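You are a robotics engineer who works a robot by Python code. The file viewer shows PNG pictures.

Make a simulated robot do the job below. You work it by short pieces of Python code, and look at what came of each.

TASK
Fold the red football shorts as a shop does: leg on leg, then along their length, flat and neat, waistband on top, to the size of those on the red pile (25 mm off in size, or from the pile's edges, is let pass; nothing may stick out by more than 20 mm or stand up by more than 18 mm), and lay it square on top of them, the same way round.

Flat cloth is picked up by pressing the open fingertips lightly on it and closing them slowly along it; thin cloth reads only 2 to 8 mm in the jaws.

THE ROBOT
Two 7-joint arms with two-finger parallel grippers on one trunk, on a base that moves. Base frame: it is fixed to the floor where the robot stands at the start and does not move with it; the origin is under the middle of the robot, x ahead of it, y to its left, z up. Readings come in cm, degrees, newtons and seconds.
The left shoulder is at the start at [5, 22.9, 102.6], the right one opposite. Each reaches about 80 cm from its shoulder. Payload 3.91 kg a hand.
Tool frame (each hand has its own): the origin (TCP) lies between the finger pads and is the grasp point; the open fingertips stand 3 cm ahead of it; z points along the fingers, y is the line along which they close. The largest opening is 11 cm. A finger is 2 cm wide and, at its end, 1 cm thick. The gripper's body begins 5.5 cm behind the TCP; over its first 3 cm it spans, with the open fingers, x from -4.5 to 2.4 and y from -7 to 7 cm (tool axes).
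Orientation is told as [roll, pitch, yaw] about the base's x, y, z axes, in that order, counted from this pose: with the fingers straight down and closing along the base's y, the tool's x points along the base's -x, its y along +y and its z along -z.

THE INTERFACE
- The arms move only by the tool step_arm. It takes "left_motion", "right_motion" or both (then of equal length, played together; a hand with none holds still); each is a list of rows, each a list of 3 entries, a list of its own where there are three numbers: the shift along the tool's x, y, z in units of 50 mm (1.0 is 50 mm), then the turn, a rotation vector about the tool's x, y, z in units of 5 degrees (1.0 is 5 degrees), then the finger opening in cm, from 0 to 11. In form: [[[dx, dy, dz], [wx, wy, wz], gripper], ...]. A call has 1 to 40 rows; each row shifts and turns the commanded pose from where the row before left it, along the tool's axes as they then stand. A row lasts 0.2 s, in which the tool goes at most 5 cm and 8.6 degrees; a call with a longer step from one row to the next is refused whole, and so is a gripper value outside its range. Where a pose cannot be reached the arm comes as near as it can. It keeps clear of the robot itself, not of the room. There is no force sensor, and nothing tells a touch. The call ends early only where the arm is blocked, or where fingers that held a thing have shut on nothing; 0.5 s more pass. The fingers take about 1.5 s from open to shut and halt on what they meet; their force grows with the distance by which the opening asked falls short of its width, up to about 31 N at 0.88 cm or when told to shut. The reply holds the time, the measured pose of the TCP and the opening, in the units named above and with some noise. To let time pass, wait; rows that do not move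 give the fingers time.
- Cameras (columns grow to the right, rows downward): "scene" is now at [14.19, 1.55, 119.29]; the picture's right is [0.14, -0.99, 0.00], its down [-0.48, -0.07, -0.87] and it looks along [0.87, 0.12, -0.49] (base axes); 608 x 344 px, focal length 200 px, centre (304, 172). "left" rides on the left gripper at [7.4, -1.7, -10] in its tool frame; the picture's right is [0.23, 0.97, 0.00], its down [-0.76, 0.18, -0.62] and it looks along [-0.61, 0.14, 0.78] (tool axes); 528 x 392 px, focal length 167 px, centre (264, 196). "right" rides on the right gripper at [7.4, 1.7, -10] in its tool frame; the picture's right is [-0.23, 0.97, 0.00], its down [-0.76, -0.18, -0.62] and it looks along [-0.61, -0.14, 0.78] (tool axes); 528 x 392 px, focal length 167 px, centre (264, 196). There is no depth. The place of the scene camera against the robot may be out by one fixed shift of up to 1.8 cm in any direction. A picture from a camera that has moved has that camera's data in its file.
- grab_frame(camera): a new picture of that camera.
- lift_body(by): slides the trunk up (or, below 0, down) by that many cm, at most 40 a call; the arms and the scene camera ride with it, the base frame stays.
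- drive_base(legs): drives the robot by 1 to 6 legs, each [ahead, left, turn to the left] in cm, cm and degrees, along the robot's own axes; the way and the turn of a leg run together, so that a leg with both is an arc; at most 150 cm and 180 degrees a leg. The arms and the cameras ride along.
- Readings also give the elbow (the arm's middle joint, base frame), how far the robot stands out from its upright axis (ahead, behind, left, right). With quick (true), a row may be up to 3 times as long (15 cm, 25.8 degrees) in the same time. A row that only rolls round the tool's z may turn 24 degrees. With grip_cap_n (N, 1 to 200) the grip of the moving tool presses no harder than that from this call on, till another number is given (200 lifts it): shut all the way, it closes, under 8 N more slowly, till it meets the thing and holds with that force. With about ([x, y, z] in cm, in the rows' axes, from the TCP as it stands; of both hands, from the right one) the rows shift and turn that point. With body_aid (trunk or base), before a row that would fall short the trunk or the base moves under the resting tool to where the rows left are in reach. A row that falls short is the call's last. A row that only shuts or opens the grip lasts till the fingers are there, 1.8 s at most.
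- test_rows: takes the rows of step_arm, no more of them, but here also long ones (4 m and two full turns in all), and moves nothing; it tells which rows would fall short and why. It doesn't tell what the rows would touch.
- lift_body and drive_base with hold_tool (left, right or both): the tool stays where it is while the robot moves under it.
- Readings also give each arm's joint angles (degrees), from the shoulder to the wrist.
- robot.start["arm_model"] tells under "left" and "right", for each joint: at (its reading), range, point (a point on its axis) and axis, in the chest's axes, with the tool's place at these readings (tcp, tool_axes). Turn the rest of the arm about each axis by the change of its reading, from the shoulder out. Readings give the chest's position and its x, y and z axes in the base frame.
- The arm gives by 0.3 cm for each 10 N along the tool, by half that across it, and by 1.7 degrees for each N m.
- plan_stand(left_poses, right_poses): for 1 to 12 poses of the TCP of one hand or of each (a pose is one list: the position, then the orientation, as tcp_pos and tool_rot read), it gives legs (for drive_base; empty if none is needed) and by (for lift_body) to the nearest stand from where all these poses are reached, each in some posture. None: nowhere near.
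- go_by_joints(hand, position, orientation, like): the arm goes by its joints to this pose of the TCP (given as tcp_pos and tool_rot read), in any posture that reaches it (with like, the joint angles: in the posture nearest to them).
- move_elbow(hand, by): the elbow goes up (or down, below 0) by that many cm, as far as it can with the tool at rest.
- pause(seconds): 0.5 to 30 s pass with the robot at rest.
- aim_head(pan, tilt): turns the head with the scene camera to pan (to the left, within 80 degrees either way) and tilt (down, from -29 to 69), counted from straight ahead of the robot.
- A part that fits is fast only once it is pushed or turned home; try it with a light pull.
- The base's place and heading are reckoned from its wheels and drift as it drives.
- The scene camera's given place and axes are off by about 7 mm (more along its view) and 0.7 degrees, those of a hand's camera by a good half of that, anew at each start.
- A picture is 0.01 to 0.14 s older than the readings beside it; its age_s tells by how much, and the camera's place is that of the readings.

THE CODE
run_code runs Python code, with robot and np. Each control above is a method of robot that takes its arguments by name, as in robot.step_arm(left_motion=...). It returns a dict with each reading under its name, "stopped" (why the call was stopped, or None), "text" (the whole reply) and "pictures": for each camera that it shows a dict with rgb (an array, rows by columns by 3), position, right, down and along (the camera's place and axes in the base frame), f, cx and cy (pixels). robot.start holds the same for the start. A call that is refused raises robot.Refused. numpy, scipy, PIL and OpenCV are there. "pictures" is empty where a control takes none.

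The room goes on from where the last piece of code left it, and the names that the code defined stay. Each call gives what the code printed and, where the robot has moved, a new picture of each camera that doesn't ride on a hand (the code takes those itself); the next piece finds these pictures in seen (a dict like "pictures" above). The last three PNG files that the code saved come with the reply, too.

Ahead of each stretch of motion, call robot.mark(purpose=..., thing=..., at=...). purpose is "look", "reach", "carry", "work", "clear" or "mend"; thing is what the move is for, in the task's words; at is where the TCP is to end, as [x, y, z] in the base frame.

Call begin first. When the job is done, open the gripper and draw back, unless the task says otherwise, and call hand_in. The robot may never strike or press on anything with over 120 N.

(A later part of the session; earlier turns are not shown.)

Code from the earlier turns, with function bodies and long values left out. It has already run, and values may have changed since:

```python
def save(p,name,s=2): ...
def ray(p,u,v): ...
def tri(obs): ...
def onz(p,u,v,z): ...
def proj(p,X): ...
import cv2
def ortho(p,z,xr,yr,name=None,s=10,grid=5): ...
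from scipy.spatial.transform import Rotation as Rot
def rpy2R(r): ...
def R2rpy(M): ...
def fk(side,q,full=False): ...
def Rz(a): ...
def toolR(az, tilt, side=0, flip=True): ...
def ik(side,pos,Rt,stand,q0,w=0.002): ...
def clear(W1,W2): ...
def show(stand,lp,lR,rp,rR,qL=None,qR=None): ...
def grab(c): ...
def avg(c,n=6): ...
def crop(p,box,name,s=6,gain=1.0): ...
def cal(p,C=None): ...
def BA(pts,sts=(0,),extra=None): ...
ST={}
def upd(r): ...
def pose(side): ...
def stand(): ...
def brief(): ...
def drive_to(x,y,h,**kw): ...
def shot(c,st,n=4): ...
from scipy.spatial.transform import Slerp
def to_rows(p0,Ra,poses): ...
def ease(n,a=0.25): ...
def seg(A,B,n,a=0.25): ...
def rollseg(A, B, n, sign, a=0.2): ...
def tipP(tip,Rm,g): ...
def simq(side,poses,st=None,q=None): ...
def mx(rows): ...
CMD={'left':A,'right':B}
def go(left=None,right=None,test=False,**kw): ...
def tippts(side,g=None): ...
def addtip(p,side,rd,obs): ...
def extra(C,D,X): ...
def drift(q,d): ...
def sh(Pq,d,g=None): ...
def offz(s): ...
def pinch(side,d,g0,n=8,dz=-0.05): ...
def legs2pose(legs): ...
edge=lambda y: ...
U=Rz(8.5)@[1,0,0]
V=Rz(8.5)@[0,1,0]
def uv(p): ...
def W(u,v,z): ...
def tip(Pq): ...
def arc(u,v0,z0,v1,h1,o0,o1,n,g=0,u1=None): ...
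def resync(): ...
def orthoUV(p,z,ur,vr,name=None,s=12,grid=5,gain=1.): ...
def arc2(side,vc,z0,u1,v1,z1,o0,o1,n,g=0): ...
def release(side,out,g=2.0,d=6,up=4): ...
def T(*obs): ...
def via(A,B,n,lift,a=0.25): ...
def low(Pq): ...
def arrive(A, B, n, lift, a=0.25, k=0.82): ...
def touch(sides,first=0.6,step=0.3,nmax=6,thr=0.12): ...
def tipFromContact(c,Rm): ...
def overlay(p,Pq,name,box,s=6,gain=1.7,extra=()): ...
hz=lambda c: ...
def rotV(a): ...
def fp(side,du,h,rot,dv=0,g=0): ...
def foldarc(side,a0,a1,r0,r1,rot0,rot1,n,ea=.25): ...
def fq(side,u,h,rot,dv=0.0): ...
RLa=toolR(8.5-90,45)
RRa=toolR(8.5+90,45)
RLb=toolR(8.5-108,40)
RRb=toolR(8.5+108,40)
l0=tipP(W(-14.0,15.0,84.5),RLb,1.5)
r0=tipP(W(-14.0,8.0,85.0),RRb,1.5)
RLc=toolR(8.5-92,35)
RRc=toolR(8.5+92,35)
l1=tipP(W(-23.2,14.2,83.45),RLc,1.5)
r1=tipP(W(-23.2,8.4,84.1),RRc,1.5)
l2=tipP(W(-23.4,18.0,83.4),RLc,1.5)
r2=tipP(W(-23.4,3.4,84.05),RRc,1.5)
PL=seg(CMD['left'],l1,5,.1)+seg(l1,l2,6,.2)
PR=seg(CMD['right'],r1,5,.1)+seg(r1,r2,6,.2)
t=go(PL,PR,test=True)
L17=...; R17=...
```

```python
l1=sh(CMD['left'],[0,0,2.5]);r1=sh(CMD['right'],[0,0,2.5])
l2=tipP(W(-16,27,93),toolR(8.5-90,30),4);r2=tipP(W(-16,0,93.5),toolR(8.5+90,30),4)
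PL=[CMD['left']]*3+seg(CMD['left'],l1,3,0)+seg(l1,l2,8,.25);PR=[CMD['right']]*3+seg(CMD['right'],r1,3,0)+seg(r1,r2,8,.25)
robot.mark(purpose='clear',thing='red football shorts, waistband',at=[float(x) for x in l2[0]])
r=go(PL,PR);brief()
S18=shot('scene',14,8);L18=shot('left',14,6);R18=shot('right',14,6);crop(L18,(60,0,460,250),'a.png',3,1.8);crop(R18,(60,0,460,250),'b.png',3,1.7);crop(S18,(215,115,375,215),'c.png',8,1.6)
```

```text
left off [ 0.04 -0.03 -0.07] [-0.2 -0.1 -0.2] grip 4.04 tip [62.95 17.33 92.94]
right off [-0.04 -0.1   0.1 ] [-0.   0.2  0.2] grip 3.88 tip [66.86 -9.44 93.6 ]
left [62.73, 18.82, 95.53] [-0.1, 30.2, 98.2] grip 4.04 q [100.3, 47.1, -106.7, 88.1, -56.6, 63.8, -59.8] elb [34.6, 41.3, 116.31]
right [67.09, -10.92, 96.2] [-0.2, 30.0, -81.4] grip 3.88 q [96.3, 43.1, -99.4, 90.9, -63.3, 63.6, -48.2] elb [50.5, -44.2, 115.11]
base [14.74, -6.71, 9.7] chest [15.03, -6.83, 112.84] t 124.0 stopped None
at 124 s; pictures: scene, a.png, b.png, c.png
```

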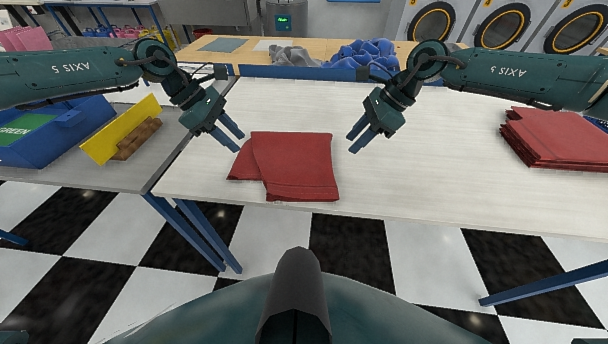

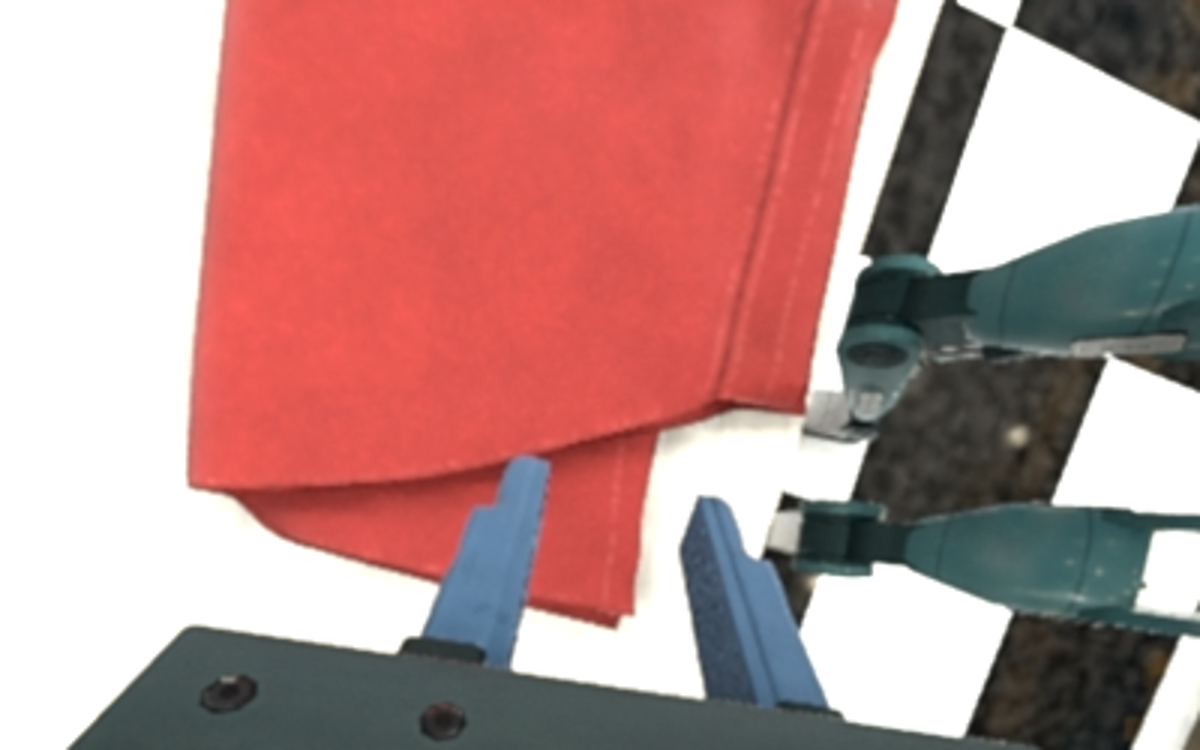

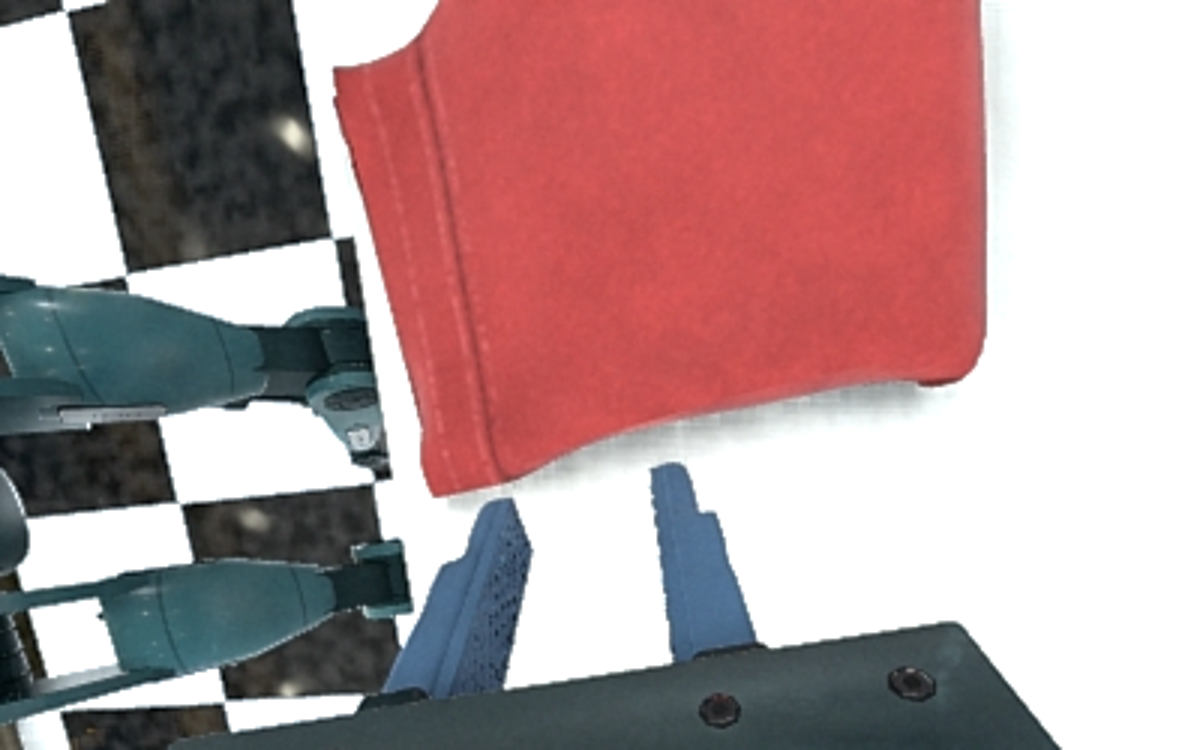

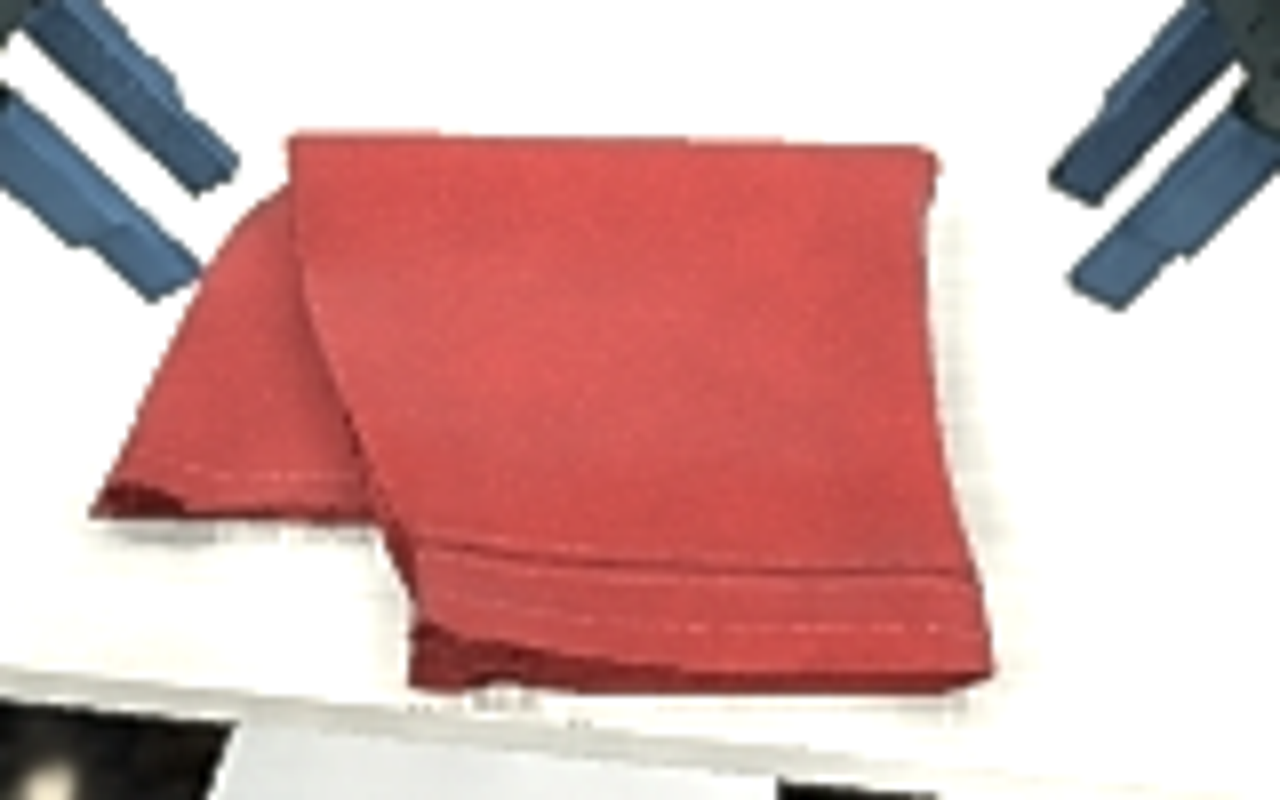

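```python
print('band outer top corner',T((S18,266.9,192.5),(R18,171,22.7),(L18,327.7,137.7)))
print('band fold corner',T((S18,339.4,199),(R18,204,165.7)))
print('band seam outer',T((S18,267.3,183),(L18,302,133.3),(R18,199.3,13.5)))
print('hem upper outer',T((S18,228,176.2),(L18,265.3,209)),'lower',T((S18,226.2,179.6),(L18,271.3,204.3)))
print('nose outer',T((S18,251.3,131.9),(L18,122.7,162.3)),'nose inner',T((S18,332,134),(R18,386,121)))
orthoUV(L18,84,(-30,6),(-3,36),'a.png',s=24,gain=1.7);orthoUV(R18,84.3,(-30,6),(-3,36),'b.png',s=24,gain=1.5);
```

```text
band outer top corner (array([-24.76,  20.59,  84.8 ]), [0.29, 0.15, 0.23])
band fold corner (array([-25.64,   2.16,  83.79]), [0.16, 0.16])
band seam outer (array([-21.14,  20.88,  84.29]), [0.15, 0.01, 0.15])
hem upper outer (array([-18.24,  32.39,  83.32]), [0.01, 0.01]) lower (array([-19.25,  32.1 ,  83.1 ]), [0.53, 0.53])
nose outer (array([ 0.72, 29.18, 84.47]), [0.14, 0.14]) nose inner (array([-1.26,  2.53, 85.54]), [0.32, 0.32])
at 124 s; pictures: a.png, b.png
```

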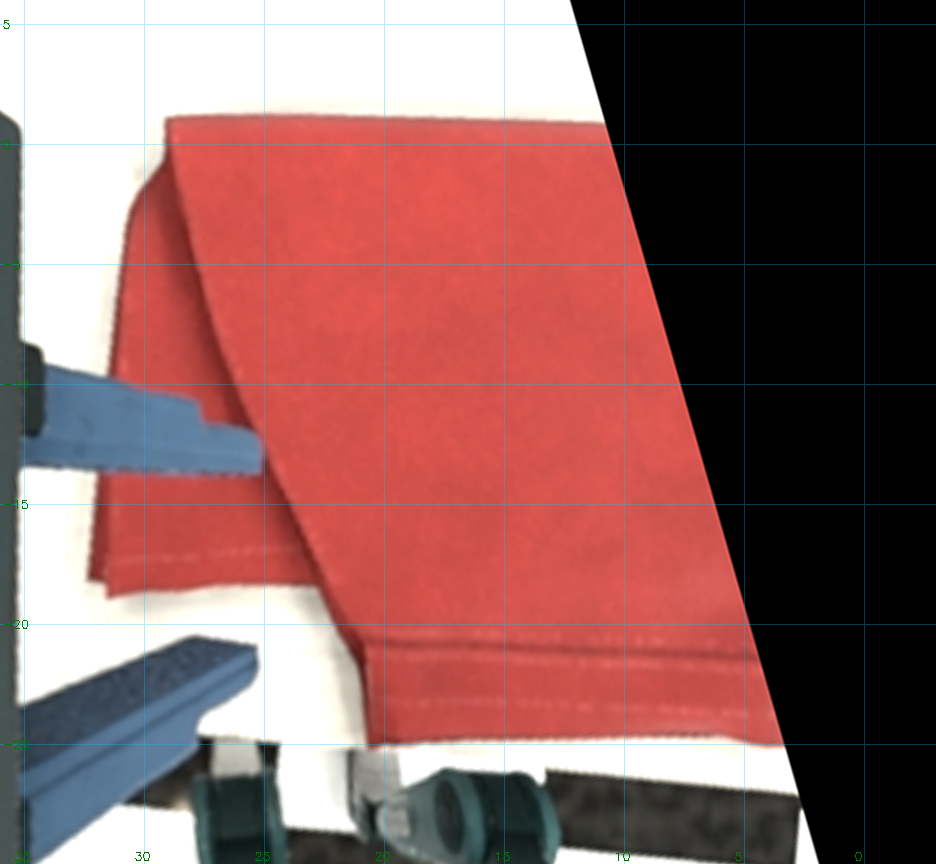

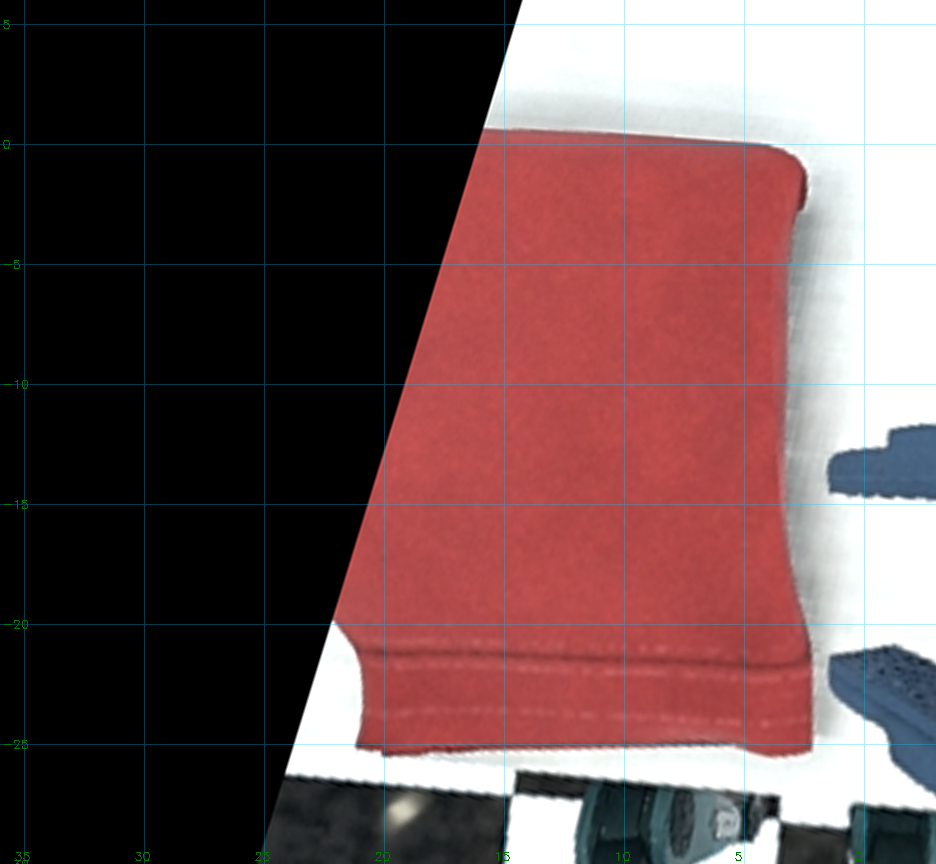

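```python
def carryR(az,lean,tau,camside):
    # az: heading of the piece's +u (toward its fold); fingers close along u, lean toward -u, tau toward +v; camside +1: camera on the +v side
    Uu=Rz(az)@[1,0,0];Vv=Rz(az)@[0,1,0]
    M=toolR(az+90,tau,0,flip=(camside>0))
    return Rot.from_rotvec(Vv*np.radians(lean)).as_matrix()@M
print(carryR(0,40,0,1)[:,2],carryR(0,0,20,1)[:,2],carryR(0,0,20,1)[:,0])
def ext(h): 
    a=np.radians(abs(h));return 11.5*abs(np.cos(a))+13.3*abs(np.sin(a))
best=[]
for lean in(20,30,40,50):
  for tL in(0,15,30):
    for tR in(0,15,30):
      RLp=carryR(-86.8,lean,tL,1);RRp=carryR(-86.8,lean,tR,1)
      wl=np.array([102.2,-86.8,89])-22*RLp[:,2];wr=np.array([84.2,-87.8,89])-22*RRp[:,2];b=None
      for h in range(-70,10,5):
        for y in range(-95,-50,2):
          x=min(edge(y)-ext(h)-2.2,60.5-np.sqrt(max(34**2-(y+93.5)**2,0)))
          sl=np.array([x,y,108])+Rz(h)@[5,22.9,0];sr=np.array([x,y,108])+Rz(h)@[5,-22.9,0]
          d=max(np.linalg.norm(wl-sl),np.linalg.norm(wr-sr))
          if b is None or d<b[0]:b=(round(d,1),round(x,1),y,h)
      print(lean,tL,tR,b)
```

```text
[-0.64278761  0.         -0.76604444] [ 7.59437276e-17  3.42020143e-01 -9.39692621e-01] [8.61889968e-17 9.39692621e-01 3.42020143e-01]
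20 0 0 (np.float64(60.9), np.float64(36.8), -69, -45)
20 0 15 (np.float64(57.9), np.float64(36.8), -69, -50)
20 0 30 (np.float64(54.9), np.float64(36.9), -69, -60)
20 15 0 (np.float64(58.9), np.float64(36.9), -69, -40)
20 15 15 (np.float64(55.5), np.float64(36.8), -69, -45)
20 15 30 (np.float64(53.4), np.float64(36.8), -69, -55)
20 30 0 (np.float64(56.9), np.float64(37.2), -67, -35)
20 30 15 (np.float64(53.3), np.float64(36.9), -69, -40)
20 30 30 (np.float64(51.4), np.float64(35.0), -71, -45)
30 0 0 (np.float64(62.1), np.float64(36.8), -69, -45)
30 0 15 (np.float64(59.5), np.float64(36.8), -69, -55)
30 0 30 (np.float64(56.4), np.float64(36.9), -69, -60)
30 15 0 (np.float64(59.9), np.float64(36.9), -69, -40)
30 15 15 (np.float64(57.8), np.float64(36.8), -69, -50)
30 15 30 (np.float64(54.1), np.float64(36.8), -69, -55)
30 30 0 (np.float64(57.8), np.float64(36.9), -69, -35)
30 30 15 (np.float64(55.5), np.float64(35.0), -71, -40)
30 30 30 (np.float64(52.4), np.float64(36.8), -69, -50)
40 0 0 (np.float64(64.2), np.float64(36.8), -69, -50)
40 0 15 (np.float64(60.5), np.float64(36.8), -69, -55)
40 0 30 (np.float64(58.5), np.float64(36.9), -69, -65)
40 15 0 (np.float64(62.1), np.float64(35.0), -71, -40)
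40 15 15 (np.float64(58.7), np.float64(36.8), -69, -50)
40 15 30 (np.float64(56.3), np.float64(35.0), -71, -55)
40 30 0 (np.float64(59.8), np.float64(35.0), -71, -35)
40 30 15 (np.float64(56.7), np.float64(36.8), -69, -45)
40 30 30 (np.float64(54.1), np.float64(36.8), -69, -50)
50 0 0 (np.float64(65.2), np.float64(36.8), -69, -50)
50 0 15 (np.float64(62.7), np.float64(36.8), -69, -55)
50 0 30 (np.float64(59.5), np.float64(36.9), -69, -65)
50 15 0 (np.float64(63.2), np.float64(36.8), -69, -45)
50 15 15 (np.float64(60.6), np.float64(36.8), -69, -50)
50 15 30 (np.float64(57.8), np.float64(36.9), -69, -60)
50 30 0 (np.float64(61.1), np.float64(36.9), -69, -40)
50 30 15 (np.float64(58.2), np.float64(36.8), -69, -45)
50 30 30 (np.float64(55.8), np.float64(35.0), -71, -50)
at 124 s; pictures: none, as the robot has not moved
```

```python
EL=tipP(W(-21.6,17.0,83.6),RLc,1.5);ER=tipP(W(-21.8,5.2,84.1),RRc,1.5)
PL=arrive(CMD['left'],EL,10,0.5,k=.8);PR=arrive(CMD['right'],ER,10,0.5,k=.8)
robot.mark(purpose='work',thing='red football shorts, set the length of the waist half',at=[float(x) for x in EL[0]-U*3.2])
r=go(PL,PR)
r=go(seg(CMD['left'],sh(CMD['left'],[0,0,-.8]),2),seg(CMD['right'],sh(CMD['right'],[0,0,-.8]),2))
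print(offz('left'),offz('right'))
```

```text
left off [ 0.06 -0.07 -0.09] [ 0.  -0.2  0.1] grip 1.44 tip [58.93  6.58 83.51]
right off [-0.08 -0.04  0.03] [-0.3  0.1  0.1] grip 1.46 tip [60.31 -5.1  84.12]
left off [ 0.04 -0.06  0.11] [-0.1 -0.3  0. ] grip 1.44 tip [58.91  6.59 82.92]
right off [-0.04 -0.02  0.26] [ 0.1 -0.1 -0. ] grip 1.44 tip [60.36 -5.06 83.57]
0.11254386713302722 0.2625438671330187
at 127 s; pictures: scene
```

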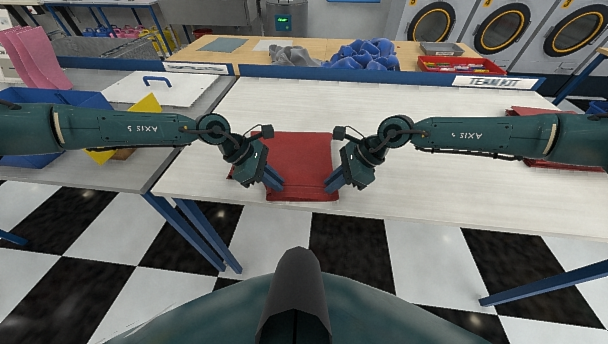

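```python
r=go(seg(CMD['left'],sh(CMD['left'],-U*3.1+[0,0,.05]),7),seg(CMD['right'],sh(CMD['right'],-U*2.9+[0,0,.1]),7))
S19=shot('scene',14,6);L19=shot('left',14);R19=shot('right',14);orthoUV(L19,83,(-32,5),(-3,33),'a.png',s=24,gain=1.7);orthoUV(R19,83.5,(-32,5),(-3,33),'b.png',s=24,gain=1.5);crop(S19,(215,115,375,215),'c.png',8,1.6)
```

```text
left off [ 0.19 -0.02  0.08] [-0.1 -0.5  0.2] grip 1.44 tip [56.    6.17 82.94]
right off [0.04 0.02 0.13] [ 0.  -0.2 -0. ] grip 1.46 tip [57.58 -5.46 83.53]
at 129 s; pictures: scene, a.png, b.png, c.png
```

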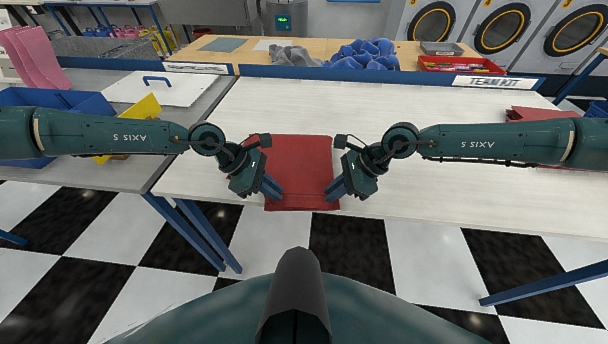

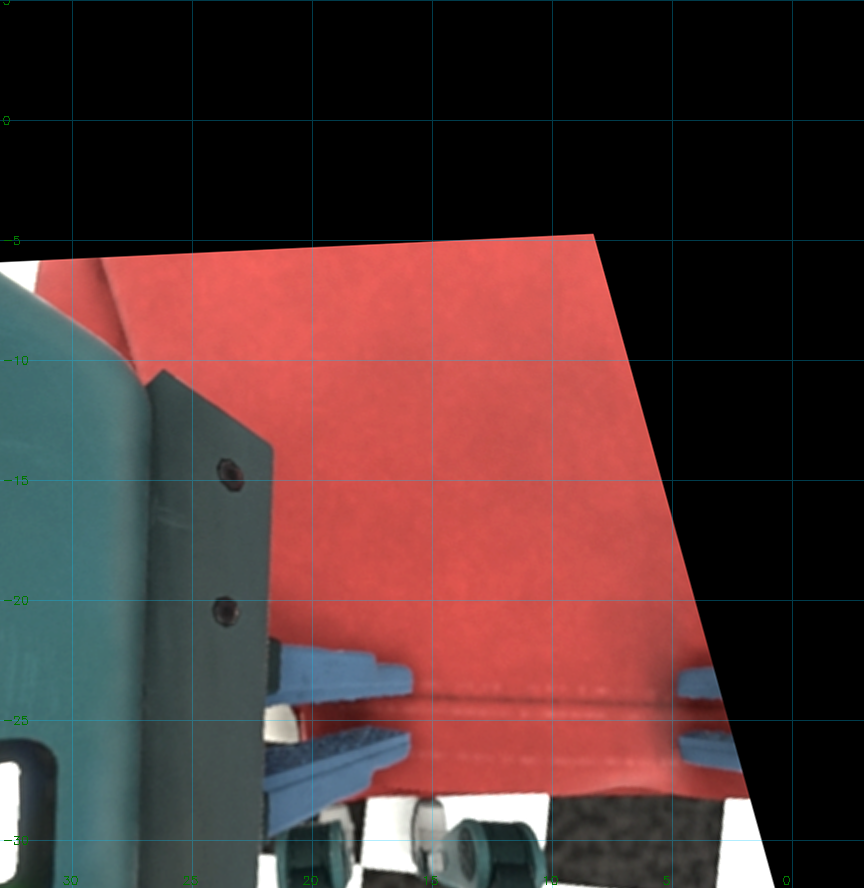

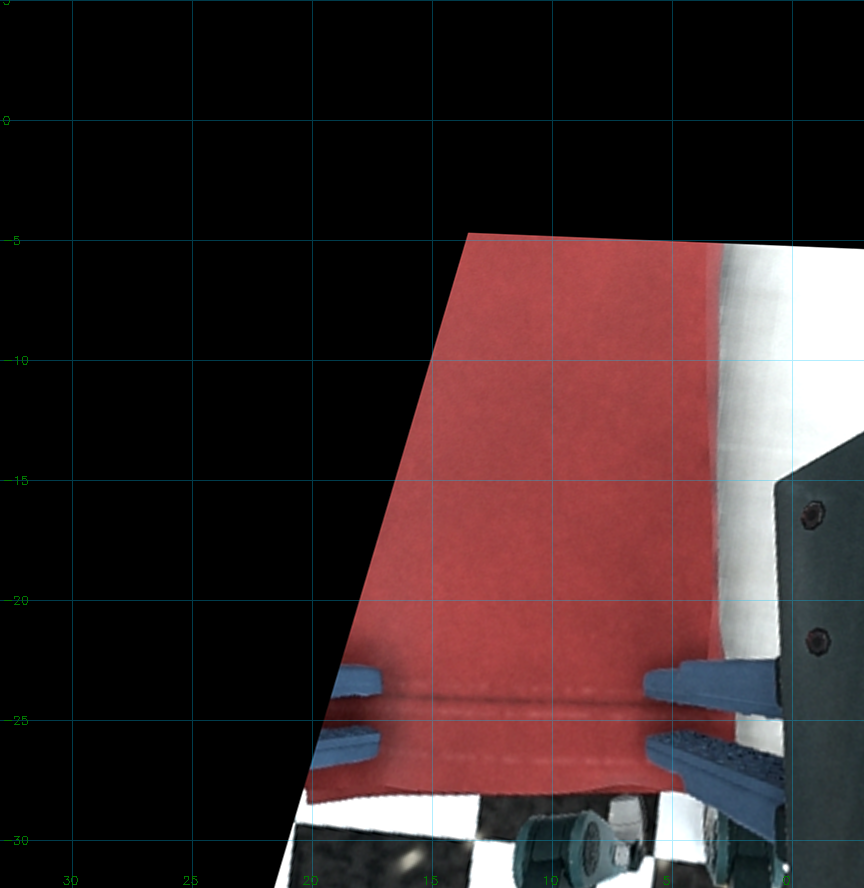

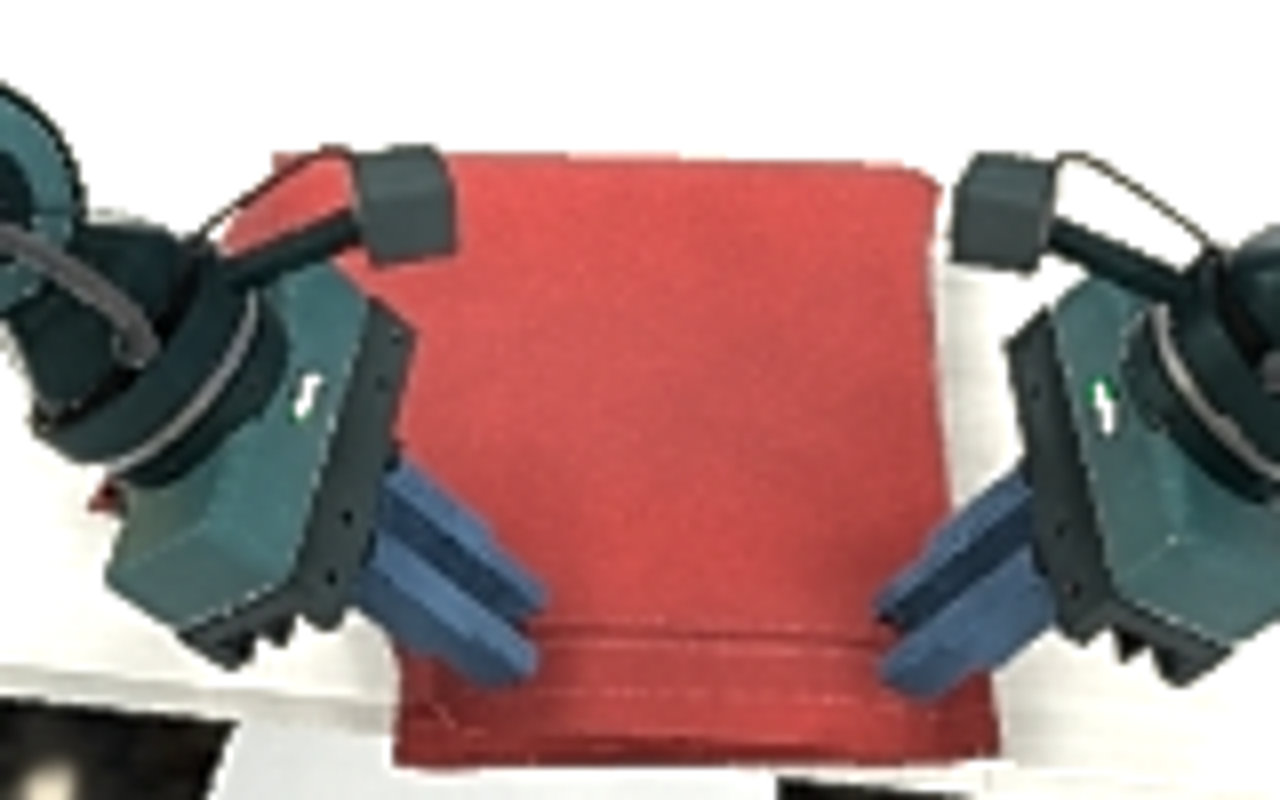

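```python
def emu(Pq,st):
    b=stand();M=Rz(b[2]-st[2]);return (M@(Pq[0]-[st[0],st[1],st[3]])+[b[0],b[1],b[3]],M@Pq[1],Pq[2])
def carryP(mid,az,lean,tau,cam,half=9,g=1):
    Vv=Rz(az)@[0,1,0]
    return (tipP(np.array(mid)+Vv*half,carryR(az,lean,tau[0],cam[0]),g),tipP(np.array(mid)-Vv*half,carryR(az,lean,tau[1],cam[1]),g))
def trial(cam,st2,tau2=(22,22),lean2=32,leanS=40):
    st1=(36.5,-4,9.5,112.7)
    up=[sh(CMD['left'],V*4+[0,0,12]),sh(CMD['right'],[0,0,12])]
    mid=[tipP(tip(up[0])+V*3,toolR(8.5,10) if cam[0]>0 else toolR(-81.5,10),4),tipP(tip(up[1]),toolR(8.5,10) if cam[1]<0 else toolR(98.5,10),4)]
    keys=[(carryP(W(-2.5,15.5,90),8.5,30,(15,15),cam),st1),(carryP(W(-2.5,15.5,83.5),8.5,32,(15,15),cam),st1),(carryP(W(-22,15.5,105),8.5,10,(15,15),cam),st1),(carryP(W(-15,15.5,116),8.5,10,(15,15),cam),st1),
      (carryP([91.5,-60,114],-86.8,leanS,tau2,cam),st2),(carryP([92.3,-74,101],-86.8,35,tau2,cam),st2),(carryP([93.2,-87.5,89],-86.8,lean2,tau2,cam),st2),(carryP([93.2,-92,88],-86.8,15,tau2,cam),st2)]
    PL=[up[0],mid[0]]+[emu(k[0],s) for k,s in keys];PR=[up[1],mid[1]]+[emu(k[1],s) for k,s in keys]
    return go(PL,PR,test=True)
for cam in((1,1),(1,-1)):
    for st2 in((36,-69,-42,112.7),(36.5,-67,-48,112.7)):
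        print(cam,st2);trial(cam,st2)
```

```text
(1, 1) (36, -69, -42, 112.7)
right hand would fall short: row 7 (row 7: the arm would meet the robot's body; short by 3.3 cm and 5.0 degrees; another posture of the arm reaches the last pose; with body_aid the robot looks for a place from which the rows are in reach) [(np.float64(36.5), np.float64(94.6)), (np.float64(40.1), np.float64(55.5))]
(1, 1) (36.5, -67, -48, 112.7)
left hand would fall short: row 7 (row 7: joint 3, 6 at its end (1 is at the shoulder); short by 12.4 cm and 16.0 degrees; another posture of the arm reaches the last pose; with body_aid the robot looks for a place from which the rows are in reach)
right hand would fall short: row 7, 8 (row 7: the arm would meet the other arm; short by 9.9 cm and 12.0 degrees; the last pose is in reach with the trunk moved by 5.0 cm; with body_aid the robot looks for a place from which the rows are in reach) [(np.float64(37.9), np.float64(94.6)), (np.float64(41.4), np.float64(50.7))]
(1, -1) (36, -69, -42, 112.7)
right hand would fall short: row 7, 8 (row 7: the arm would meet the robot's body; short by 12.5 cm and 17.0 degrees; another posture of the arm reaches the last pose; with body_aid the robot looks for a place from which the rows are in reach) [(np.float64(36.5), np.float64(94.6)), (np.float64(40.1), np.float64(102.1))]
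(1, -1) (36.5, -67, -48, 112.7)
left hand would fall short: row 7 (row 7: joint 3, 6 at its end (1 is at the shoulder); short by 12.4 cm and 16.0 degrees; another posture of the arm reaches the last pose; with body_aid the robot looks for a place from which the rows are in reach)
right hand would fall short: row 7, 8 (row 7: the arm would meet the robot's body; short by 13.2 cm and 16.0 degrees; the last pose is in reach with the trunk moved by 5.0 cm; with body_aid the robot looks for a place from which the rows are in reach) [(np.float64(37.9), np.float64(94.6)), (np.float64(41.4), np.float64(102.1))]
at 129 s; pictures: scene
```

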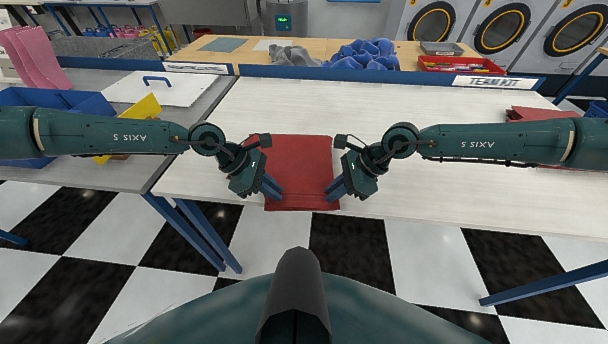

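```python
def trial2(cam,stA,stB,tau2=(22,22)):
    st1=(36.5,-4,9.5,112.7)
    up=[sh(CMD['left'],V*4+[0,0,12]),sh(CMD['right'],[0,0,12])]
    mid=[tipP(tip(up[0])+V*3,toolR(8.5,10),4),tipP(tip(up[1]),toolR(98.5,10),4)]
    m=carryP([92.3,-74,101],-86.8,25,tau2,cam)
    keys=[(carryP(W(-2.5,15.5,90),8.5,30,(15,15),cam),st1),(carryP(W(-2.5,15.5,83.5),8.5,32,(15,15),cam),st1),(carryP(W(-17,15.5,101),8.5,15,(15,15),cam),st1),(carryP(W(-15,15.5,116),8.5,5,(15,15),cam),st1),
      (carryP([91.5,-58,117],-86.8,10,tau2,cam),stA),(m,stA),(m,stB),(carryP([93.2,-87.5,89],-86.8,32,tau2,cam),stB),(carryP([93.2,-92,88],-86.8,15,tau2,cam),stB)]
    PL=[up[0],mid[0]]+[emu(k[0],s) for k,s in keys];PR=[up[1],mid[1]]+[emu(k[1],s) for k,s in keys]
    t=go(PL,PR,test=True)
    qa=ST['left_joint angles'];qb=ST['right_joint angles'];pa=CMD['left'];pb=CMD['right']
    for i,(a,b) in enumerate(zip(PL,PR)):
        A_=simq('left',seg(pa,a,5,0),q=qa)[-1];B_=simq('right',seg(pb,b,5,0),q=qb)[-1];qa,qb,pa,pb=A_[0],B_[0],a,b
        print(i+1,qa.round(),round(A_[1],1),qb.round(),round(B_[1],1),round(clear(A_[2],B_[2])))
trial2((1,1),(37,-50,-42,112.7),(36,-68,-42,112.7))
```

```text
every row is in reach [(np.float64(30.7), np.float64(94.6)), (np.float64(28.9), np.float64(45.5))]
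1 [ 105.   52. -108.  110.  -59.   55.  -47.] 0.0 [ 100.   47. -100.  112.  -66.   54.  -34.] 0.0 19
2 [ 128.   32. -126.  117.  -77.   62.   72.] 0.0 [ 110.   31. -106.  107.  -72.   70.  -18.] 0.0 19
3 [ 113.    8. -138.   75.  -42.   90.  128.] 0.0 [  94.   22. -104.   77.  -50.   84.  -36.] 0.0 17
4 [ 104.    5. -140.   69.  -43.   87.  126.] 0.0 [  87.   19. -107.   72.  -52.   81.  -41.] 0.0 17
5 [ 146.   20. -131.  121.  -39.   78.  152.] 0.0 [115.  35. -98. 123. -53.  71.  -6.] 0.0 17
6 [ 160.   23. -124.  107.  -33.   97.  147.] 0.0 [130.  33. -87. 109. -43.  87.  -7.] 0.0 17
7 [ 142.   37. -130.   76.  -76.   98.   66.] 0.0 [133. -16. -98.  58. -46.  72.  30.] 0.0 15
8 [ 107.    2. -133.   31.  -76.   98.   59.] 0.0 [ 108.    6. -105.   70.  -49.   57.   13.] 0.0 14
9 [ 128.   36. -140.   83.  -83.   90.   73.] 0.0 [ 114.  -14. -106.   72.  -51.   47.   34.] 0.0 16
10 [  96.    6. -137.   35.  -80.   91.   63.] 0.0 [  93.    0. -108.   65.  -50.   46.    9.] 0.0 14
11 [  99.   10. -133.   42.  -79.   78.   72.] 0.0 [ 100.   -2. -117.   67.  -59.   45.   15.] 0.0 16
at 129 s; pictures: scene
```

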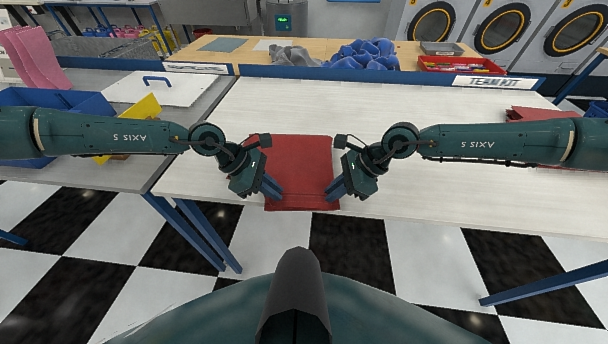

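```python
EL,ER=carryP(W(-23,15.8,93),8.5,28,(15,15),(1,1),g=6)
l1=sh(CMD['left'],[0,0,3]);r1=sh(CMD['right'],[0,0,3])
lm=tipP(W(-23.5,26,93),toolR(8.5,5),4)
n=28;s=ease(n,.2)
def slerp3(Ra,Rm,Rb,t): return Slerp([0,.5,1],Rot.from_matrix([Ra,Rm,Rb]))(min(t,1)).as_matrix()
PL=seg(CMD['left'],l1,2,0)+[tipP(tip(l1)+(tip(EL)-tip(l1))*min(1,t*1.8)+V*3*np.sin(np.pi*t),slerp3(l1[1],lm[1],EL[1],t),1.5+4.5*t) for t in s]
PR=seg(CMD['right'],r1,2,0)+[tipP(tip(r1)+(tip(ER)-tip(r1))*min(1,t*1.5),Slerp([0,1],Rot.from_matrix([r1[1],ER[1]]))(min(t,1)).as_matrix(),1.5+4.5*t) for t in s]
t=go(PL,PR,test=True)
if 'every row' in t['text']:
    robot.mark(purpose='reach',thing='folded red football shorts, the fold',at=[float(x) for x in ER[0]+U*21])
    r=go(PL,PR)
    S20=shot('scene',14,6);crop(S20,(215,115,375,215),'c.png',8,1.6)
    bx,by,bh=ST['robot x, y, heading']
    r=drive_to(bx+U[0]*21,by+U[1]*21,bh);print(r['stopped']);resync();brief()
    S21=shot('scene',21);L21=shot('left',21);R21=shot('right',21);save(L21,'a.png');save(R21,'b.png')
```

```text
every row is in reach [(np.float64(1.5), np.float64(8.5)), (np.float64(1.5), np.float64(1.5))]
left off [ 0.09 -0.04 -0.07] [ 0.1 -0.3 -0.1] grip 5.84 tip [56.43 14.12 92.92]
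right off [-0.13 -0.06 -0.05] [-0.1  0.1 -0.1] grip 5.96 tip [58.85 -3.71 92.95]
None
left [79.36, 17.01, 95.43] [-28.9, 13.2, -88.1] grip 5.84 q [111.2, 11.4, -128.5, 73.1, -48.6, 96.8, 131.7] elb [65.51, 29.3, 122.58]
right [81.96, -0.79, 95.5] [-28.9, 13.1, -88.4] grip 5.96 q [97.3, 21.8, -103.3, 76.5, -49.5, 85.9, -35.5] elb [76.02, -29.9, 115.91]
base [36.69, -4.02, 9.7] chest [36.63, -3.61, 112.63] t 137.4 stopped None
at 137 s; pictures: scene, c.png, a.png, b.png
```

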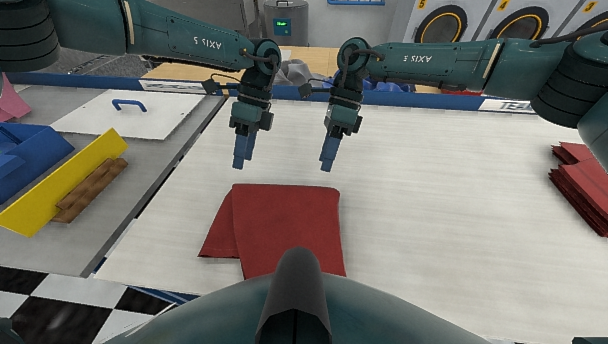

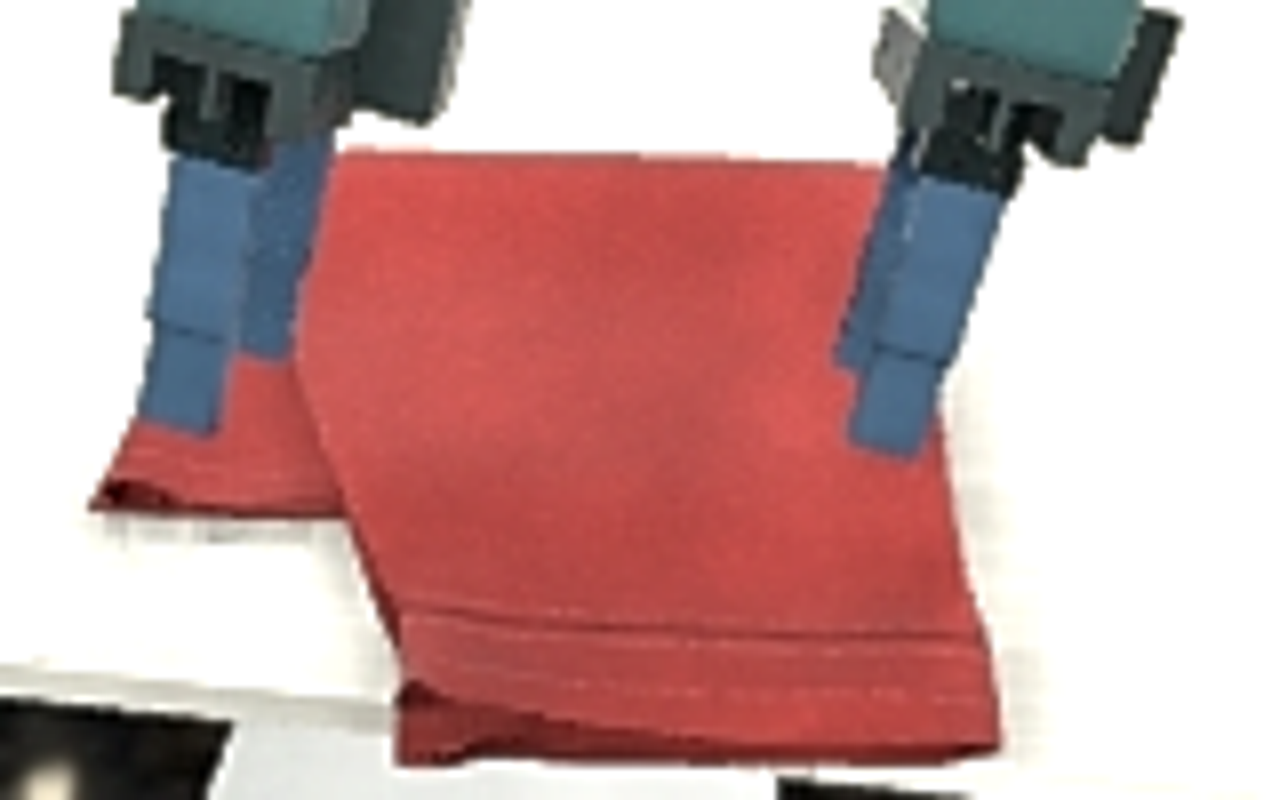

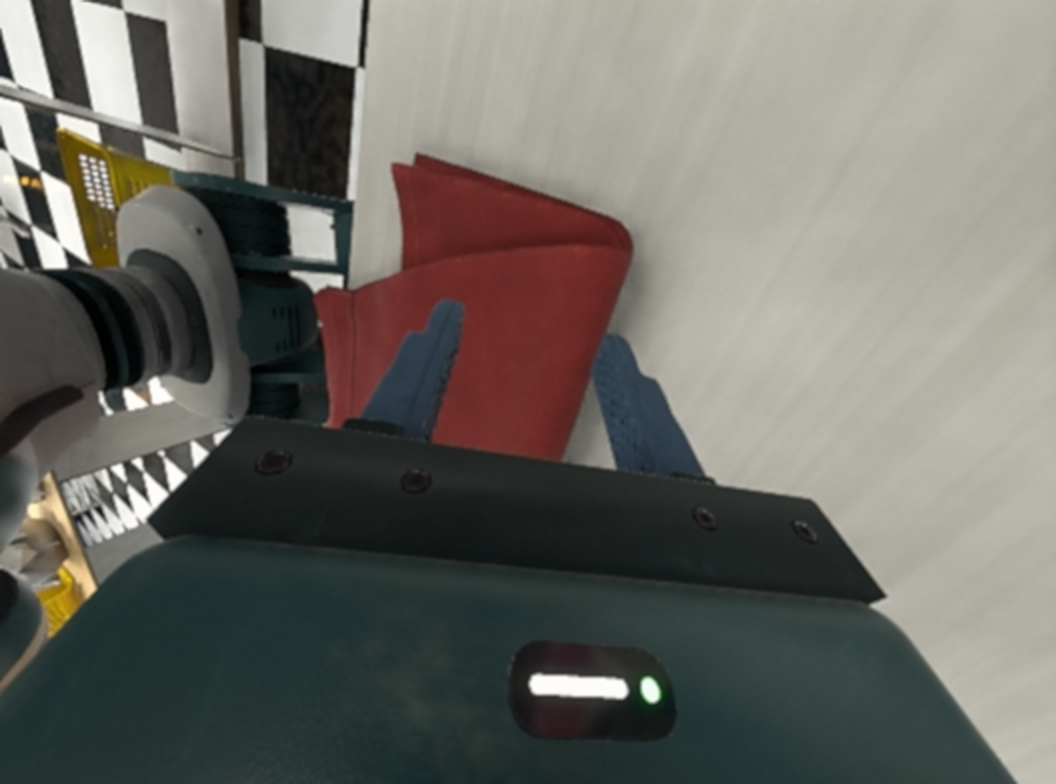

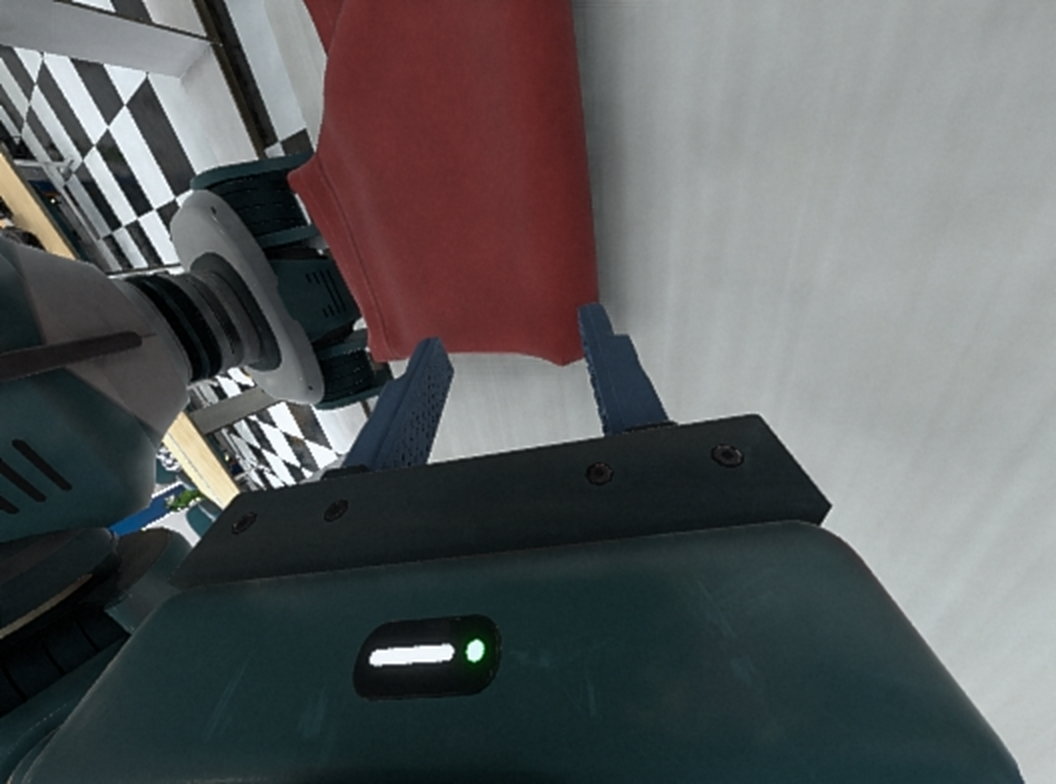

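```python
def redmask(p):
    a=p['rgb'].astype(float);return (a[...,0]-0.5*(a[...,1]+a[...,2]))/(a.sum(-1)/3+10)
def edge_u(p,v,z,u0=-8,u1=10,WW=None):
    WW=W if WW is None else WW
    m=redmask(p).astype('f4');q=cal(p);us=np.arange(u0,u1,.05)
    px=np.array([proj(q,WW(u,v,z)) for u in us])
    val=cv2.remap(m,(px[:,0]-.5).astype('f4')[None],(px[:,1]-.5).astype('f4')[None],cv2.INTER_LINEAR)[0]
    i=np.where(val>0.35)[0]
    return round(us[i[-1]],2) if len(i) else None
for v in(6.5,10,15,20,24.5,27):
    print('v',v)
    for n,p in(('S20',S20),('S21',S21),('L21',L21),('R21',R21)):print('   ',n,[edge_u(p,v,z) for z in(83,84,85,86)])
orthoUV(L21,83.3,(-32,6),(-3,36),'a.png',s=24,gain=1.7);orthoUV(R21,83.8,(-32,6),(-3,36),'b.png',s=24,gain=1.5);crop(L21,(270,85,340,160),'c.png',12,2)
```

```text
v 6.5
    S20 [np.float64(0.75), np.float64(-0.55), np.float64(-1.85), np.float64(-3.15)]
    S21 [np.float64(0.3), np.float64(-0.45), np.float64(-1.25), np.float64(-2.0)]
    L21 [None, None, None, None]
    R21 [np.float64(-1.2), np.float64(-1.05), np.float64(-1.65), np.float64(-1.3)]
v 10
    S20 [np.float64(0.9), np.float64(-0.4), np.float64(-1.7), np.float64(-3.0)]
    S21 [np.float64(0.5), np.float64(-0.25), np.float64(-1.05), np.float64(-1.8)]
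    L21 [None, None, None, None]
    R21 [np.float64(-0.95), np.float64(-0.55), np.float64(-0.15), np.float64(0.3)]
v 15
    S20 [np.float64(1.15), np.float64(-0.15), np.float64(-1.45), np.float64(-2.75)]
    S21 [np.float64(0.7), np.float64(-0.05), np.float64(-0.85), np.float64(-1.65)]
    L21 [np.float64(0.05), np.float64(0.2), np.float64(0.35), np.float64(-0.15)]
    R21 [np.float64(-0.75), np.float64(-0.3), np.float64(0.1), np.float64(0.5)]
v 20
    S20 [np.float64(1.15), np.float64(-0.15), np.float64(-1.45), np.float64(-2.75)]
    S21 [np.float64(0.8), np.float64(-0.0), np.float64(-0.75), np.float64(-1.45)]
    L21 [np.float64(0.2), np.float64(0.35), np.float64(0.5), np.float64(0.65)]
    R21 [np.float64(-0.6), np.float64(-0.2), np.float64(-0.25), np.float64(-0.9)]
v 24.5
    S20 [np.float64(1.25), np.float64(-0.05), np.float64(-1.4), np.float64(-2.7)]
    S21 [np.float64(0.9), np.float64(0.1), np.float64(-0.7), np.float64(-1.45)]
    L21 [np.float64(0.25), np.float64(0.35), np.float64(0.5), np.float64(0.65)]
    R21 [None, None, None, None]
v 27
    S20 [np.float64(1.25), np.float64(-0.3), None, None]
    S21 [np.float64(0.9), np.float64(0.1), np.float64(-0.7), np.float64(-1.5)]
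    L21 [np.float64(0.3), np.float64(0.45), np.float64(0.6), np.float64(0.75)]
    R21 [None, None, None, None]
at 137 s; pictures: a.png, b.png, c.png
```

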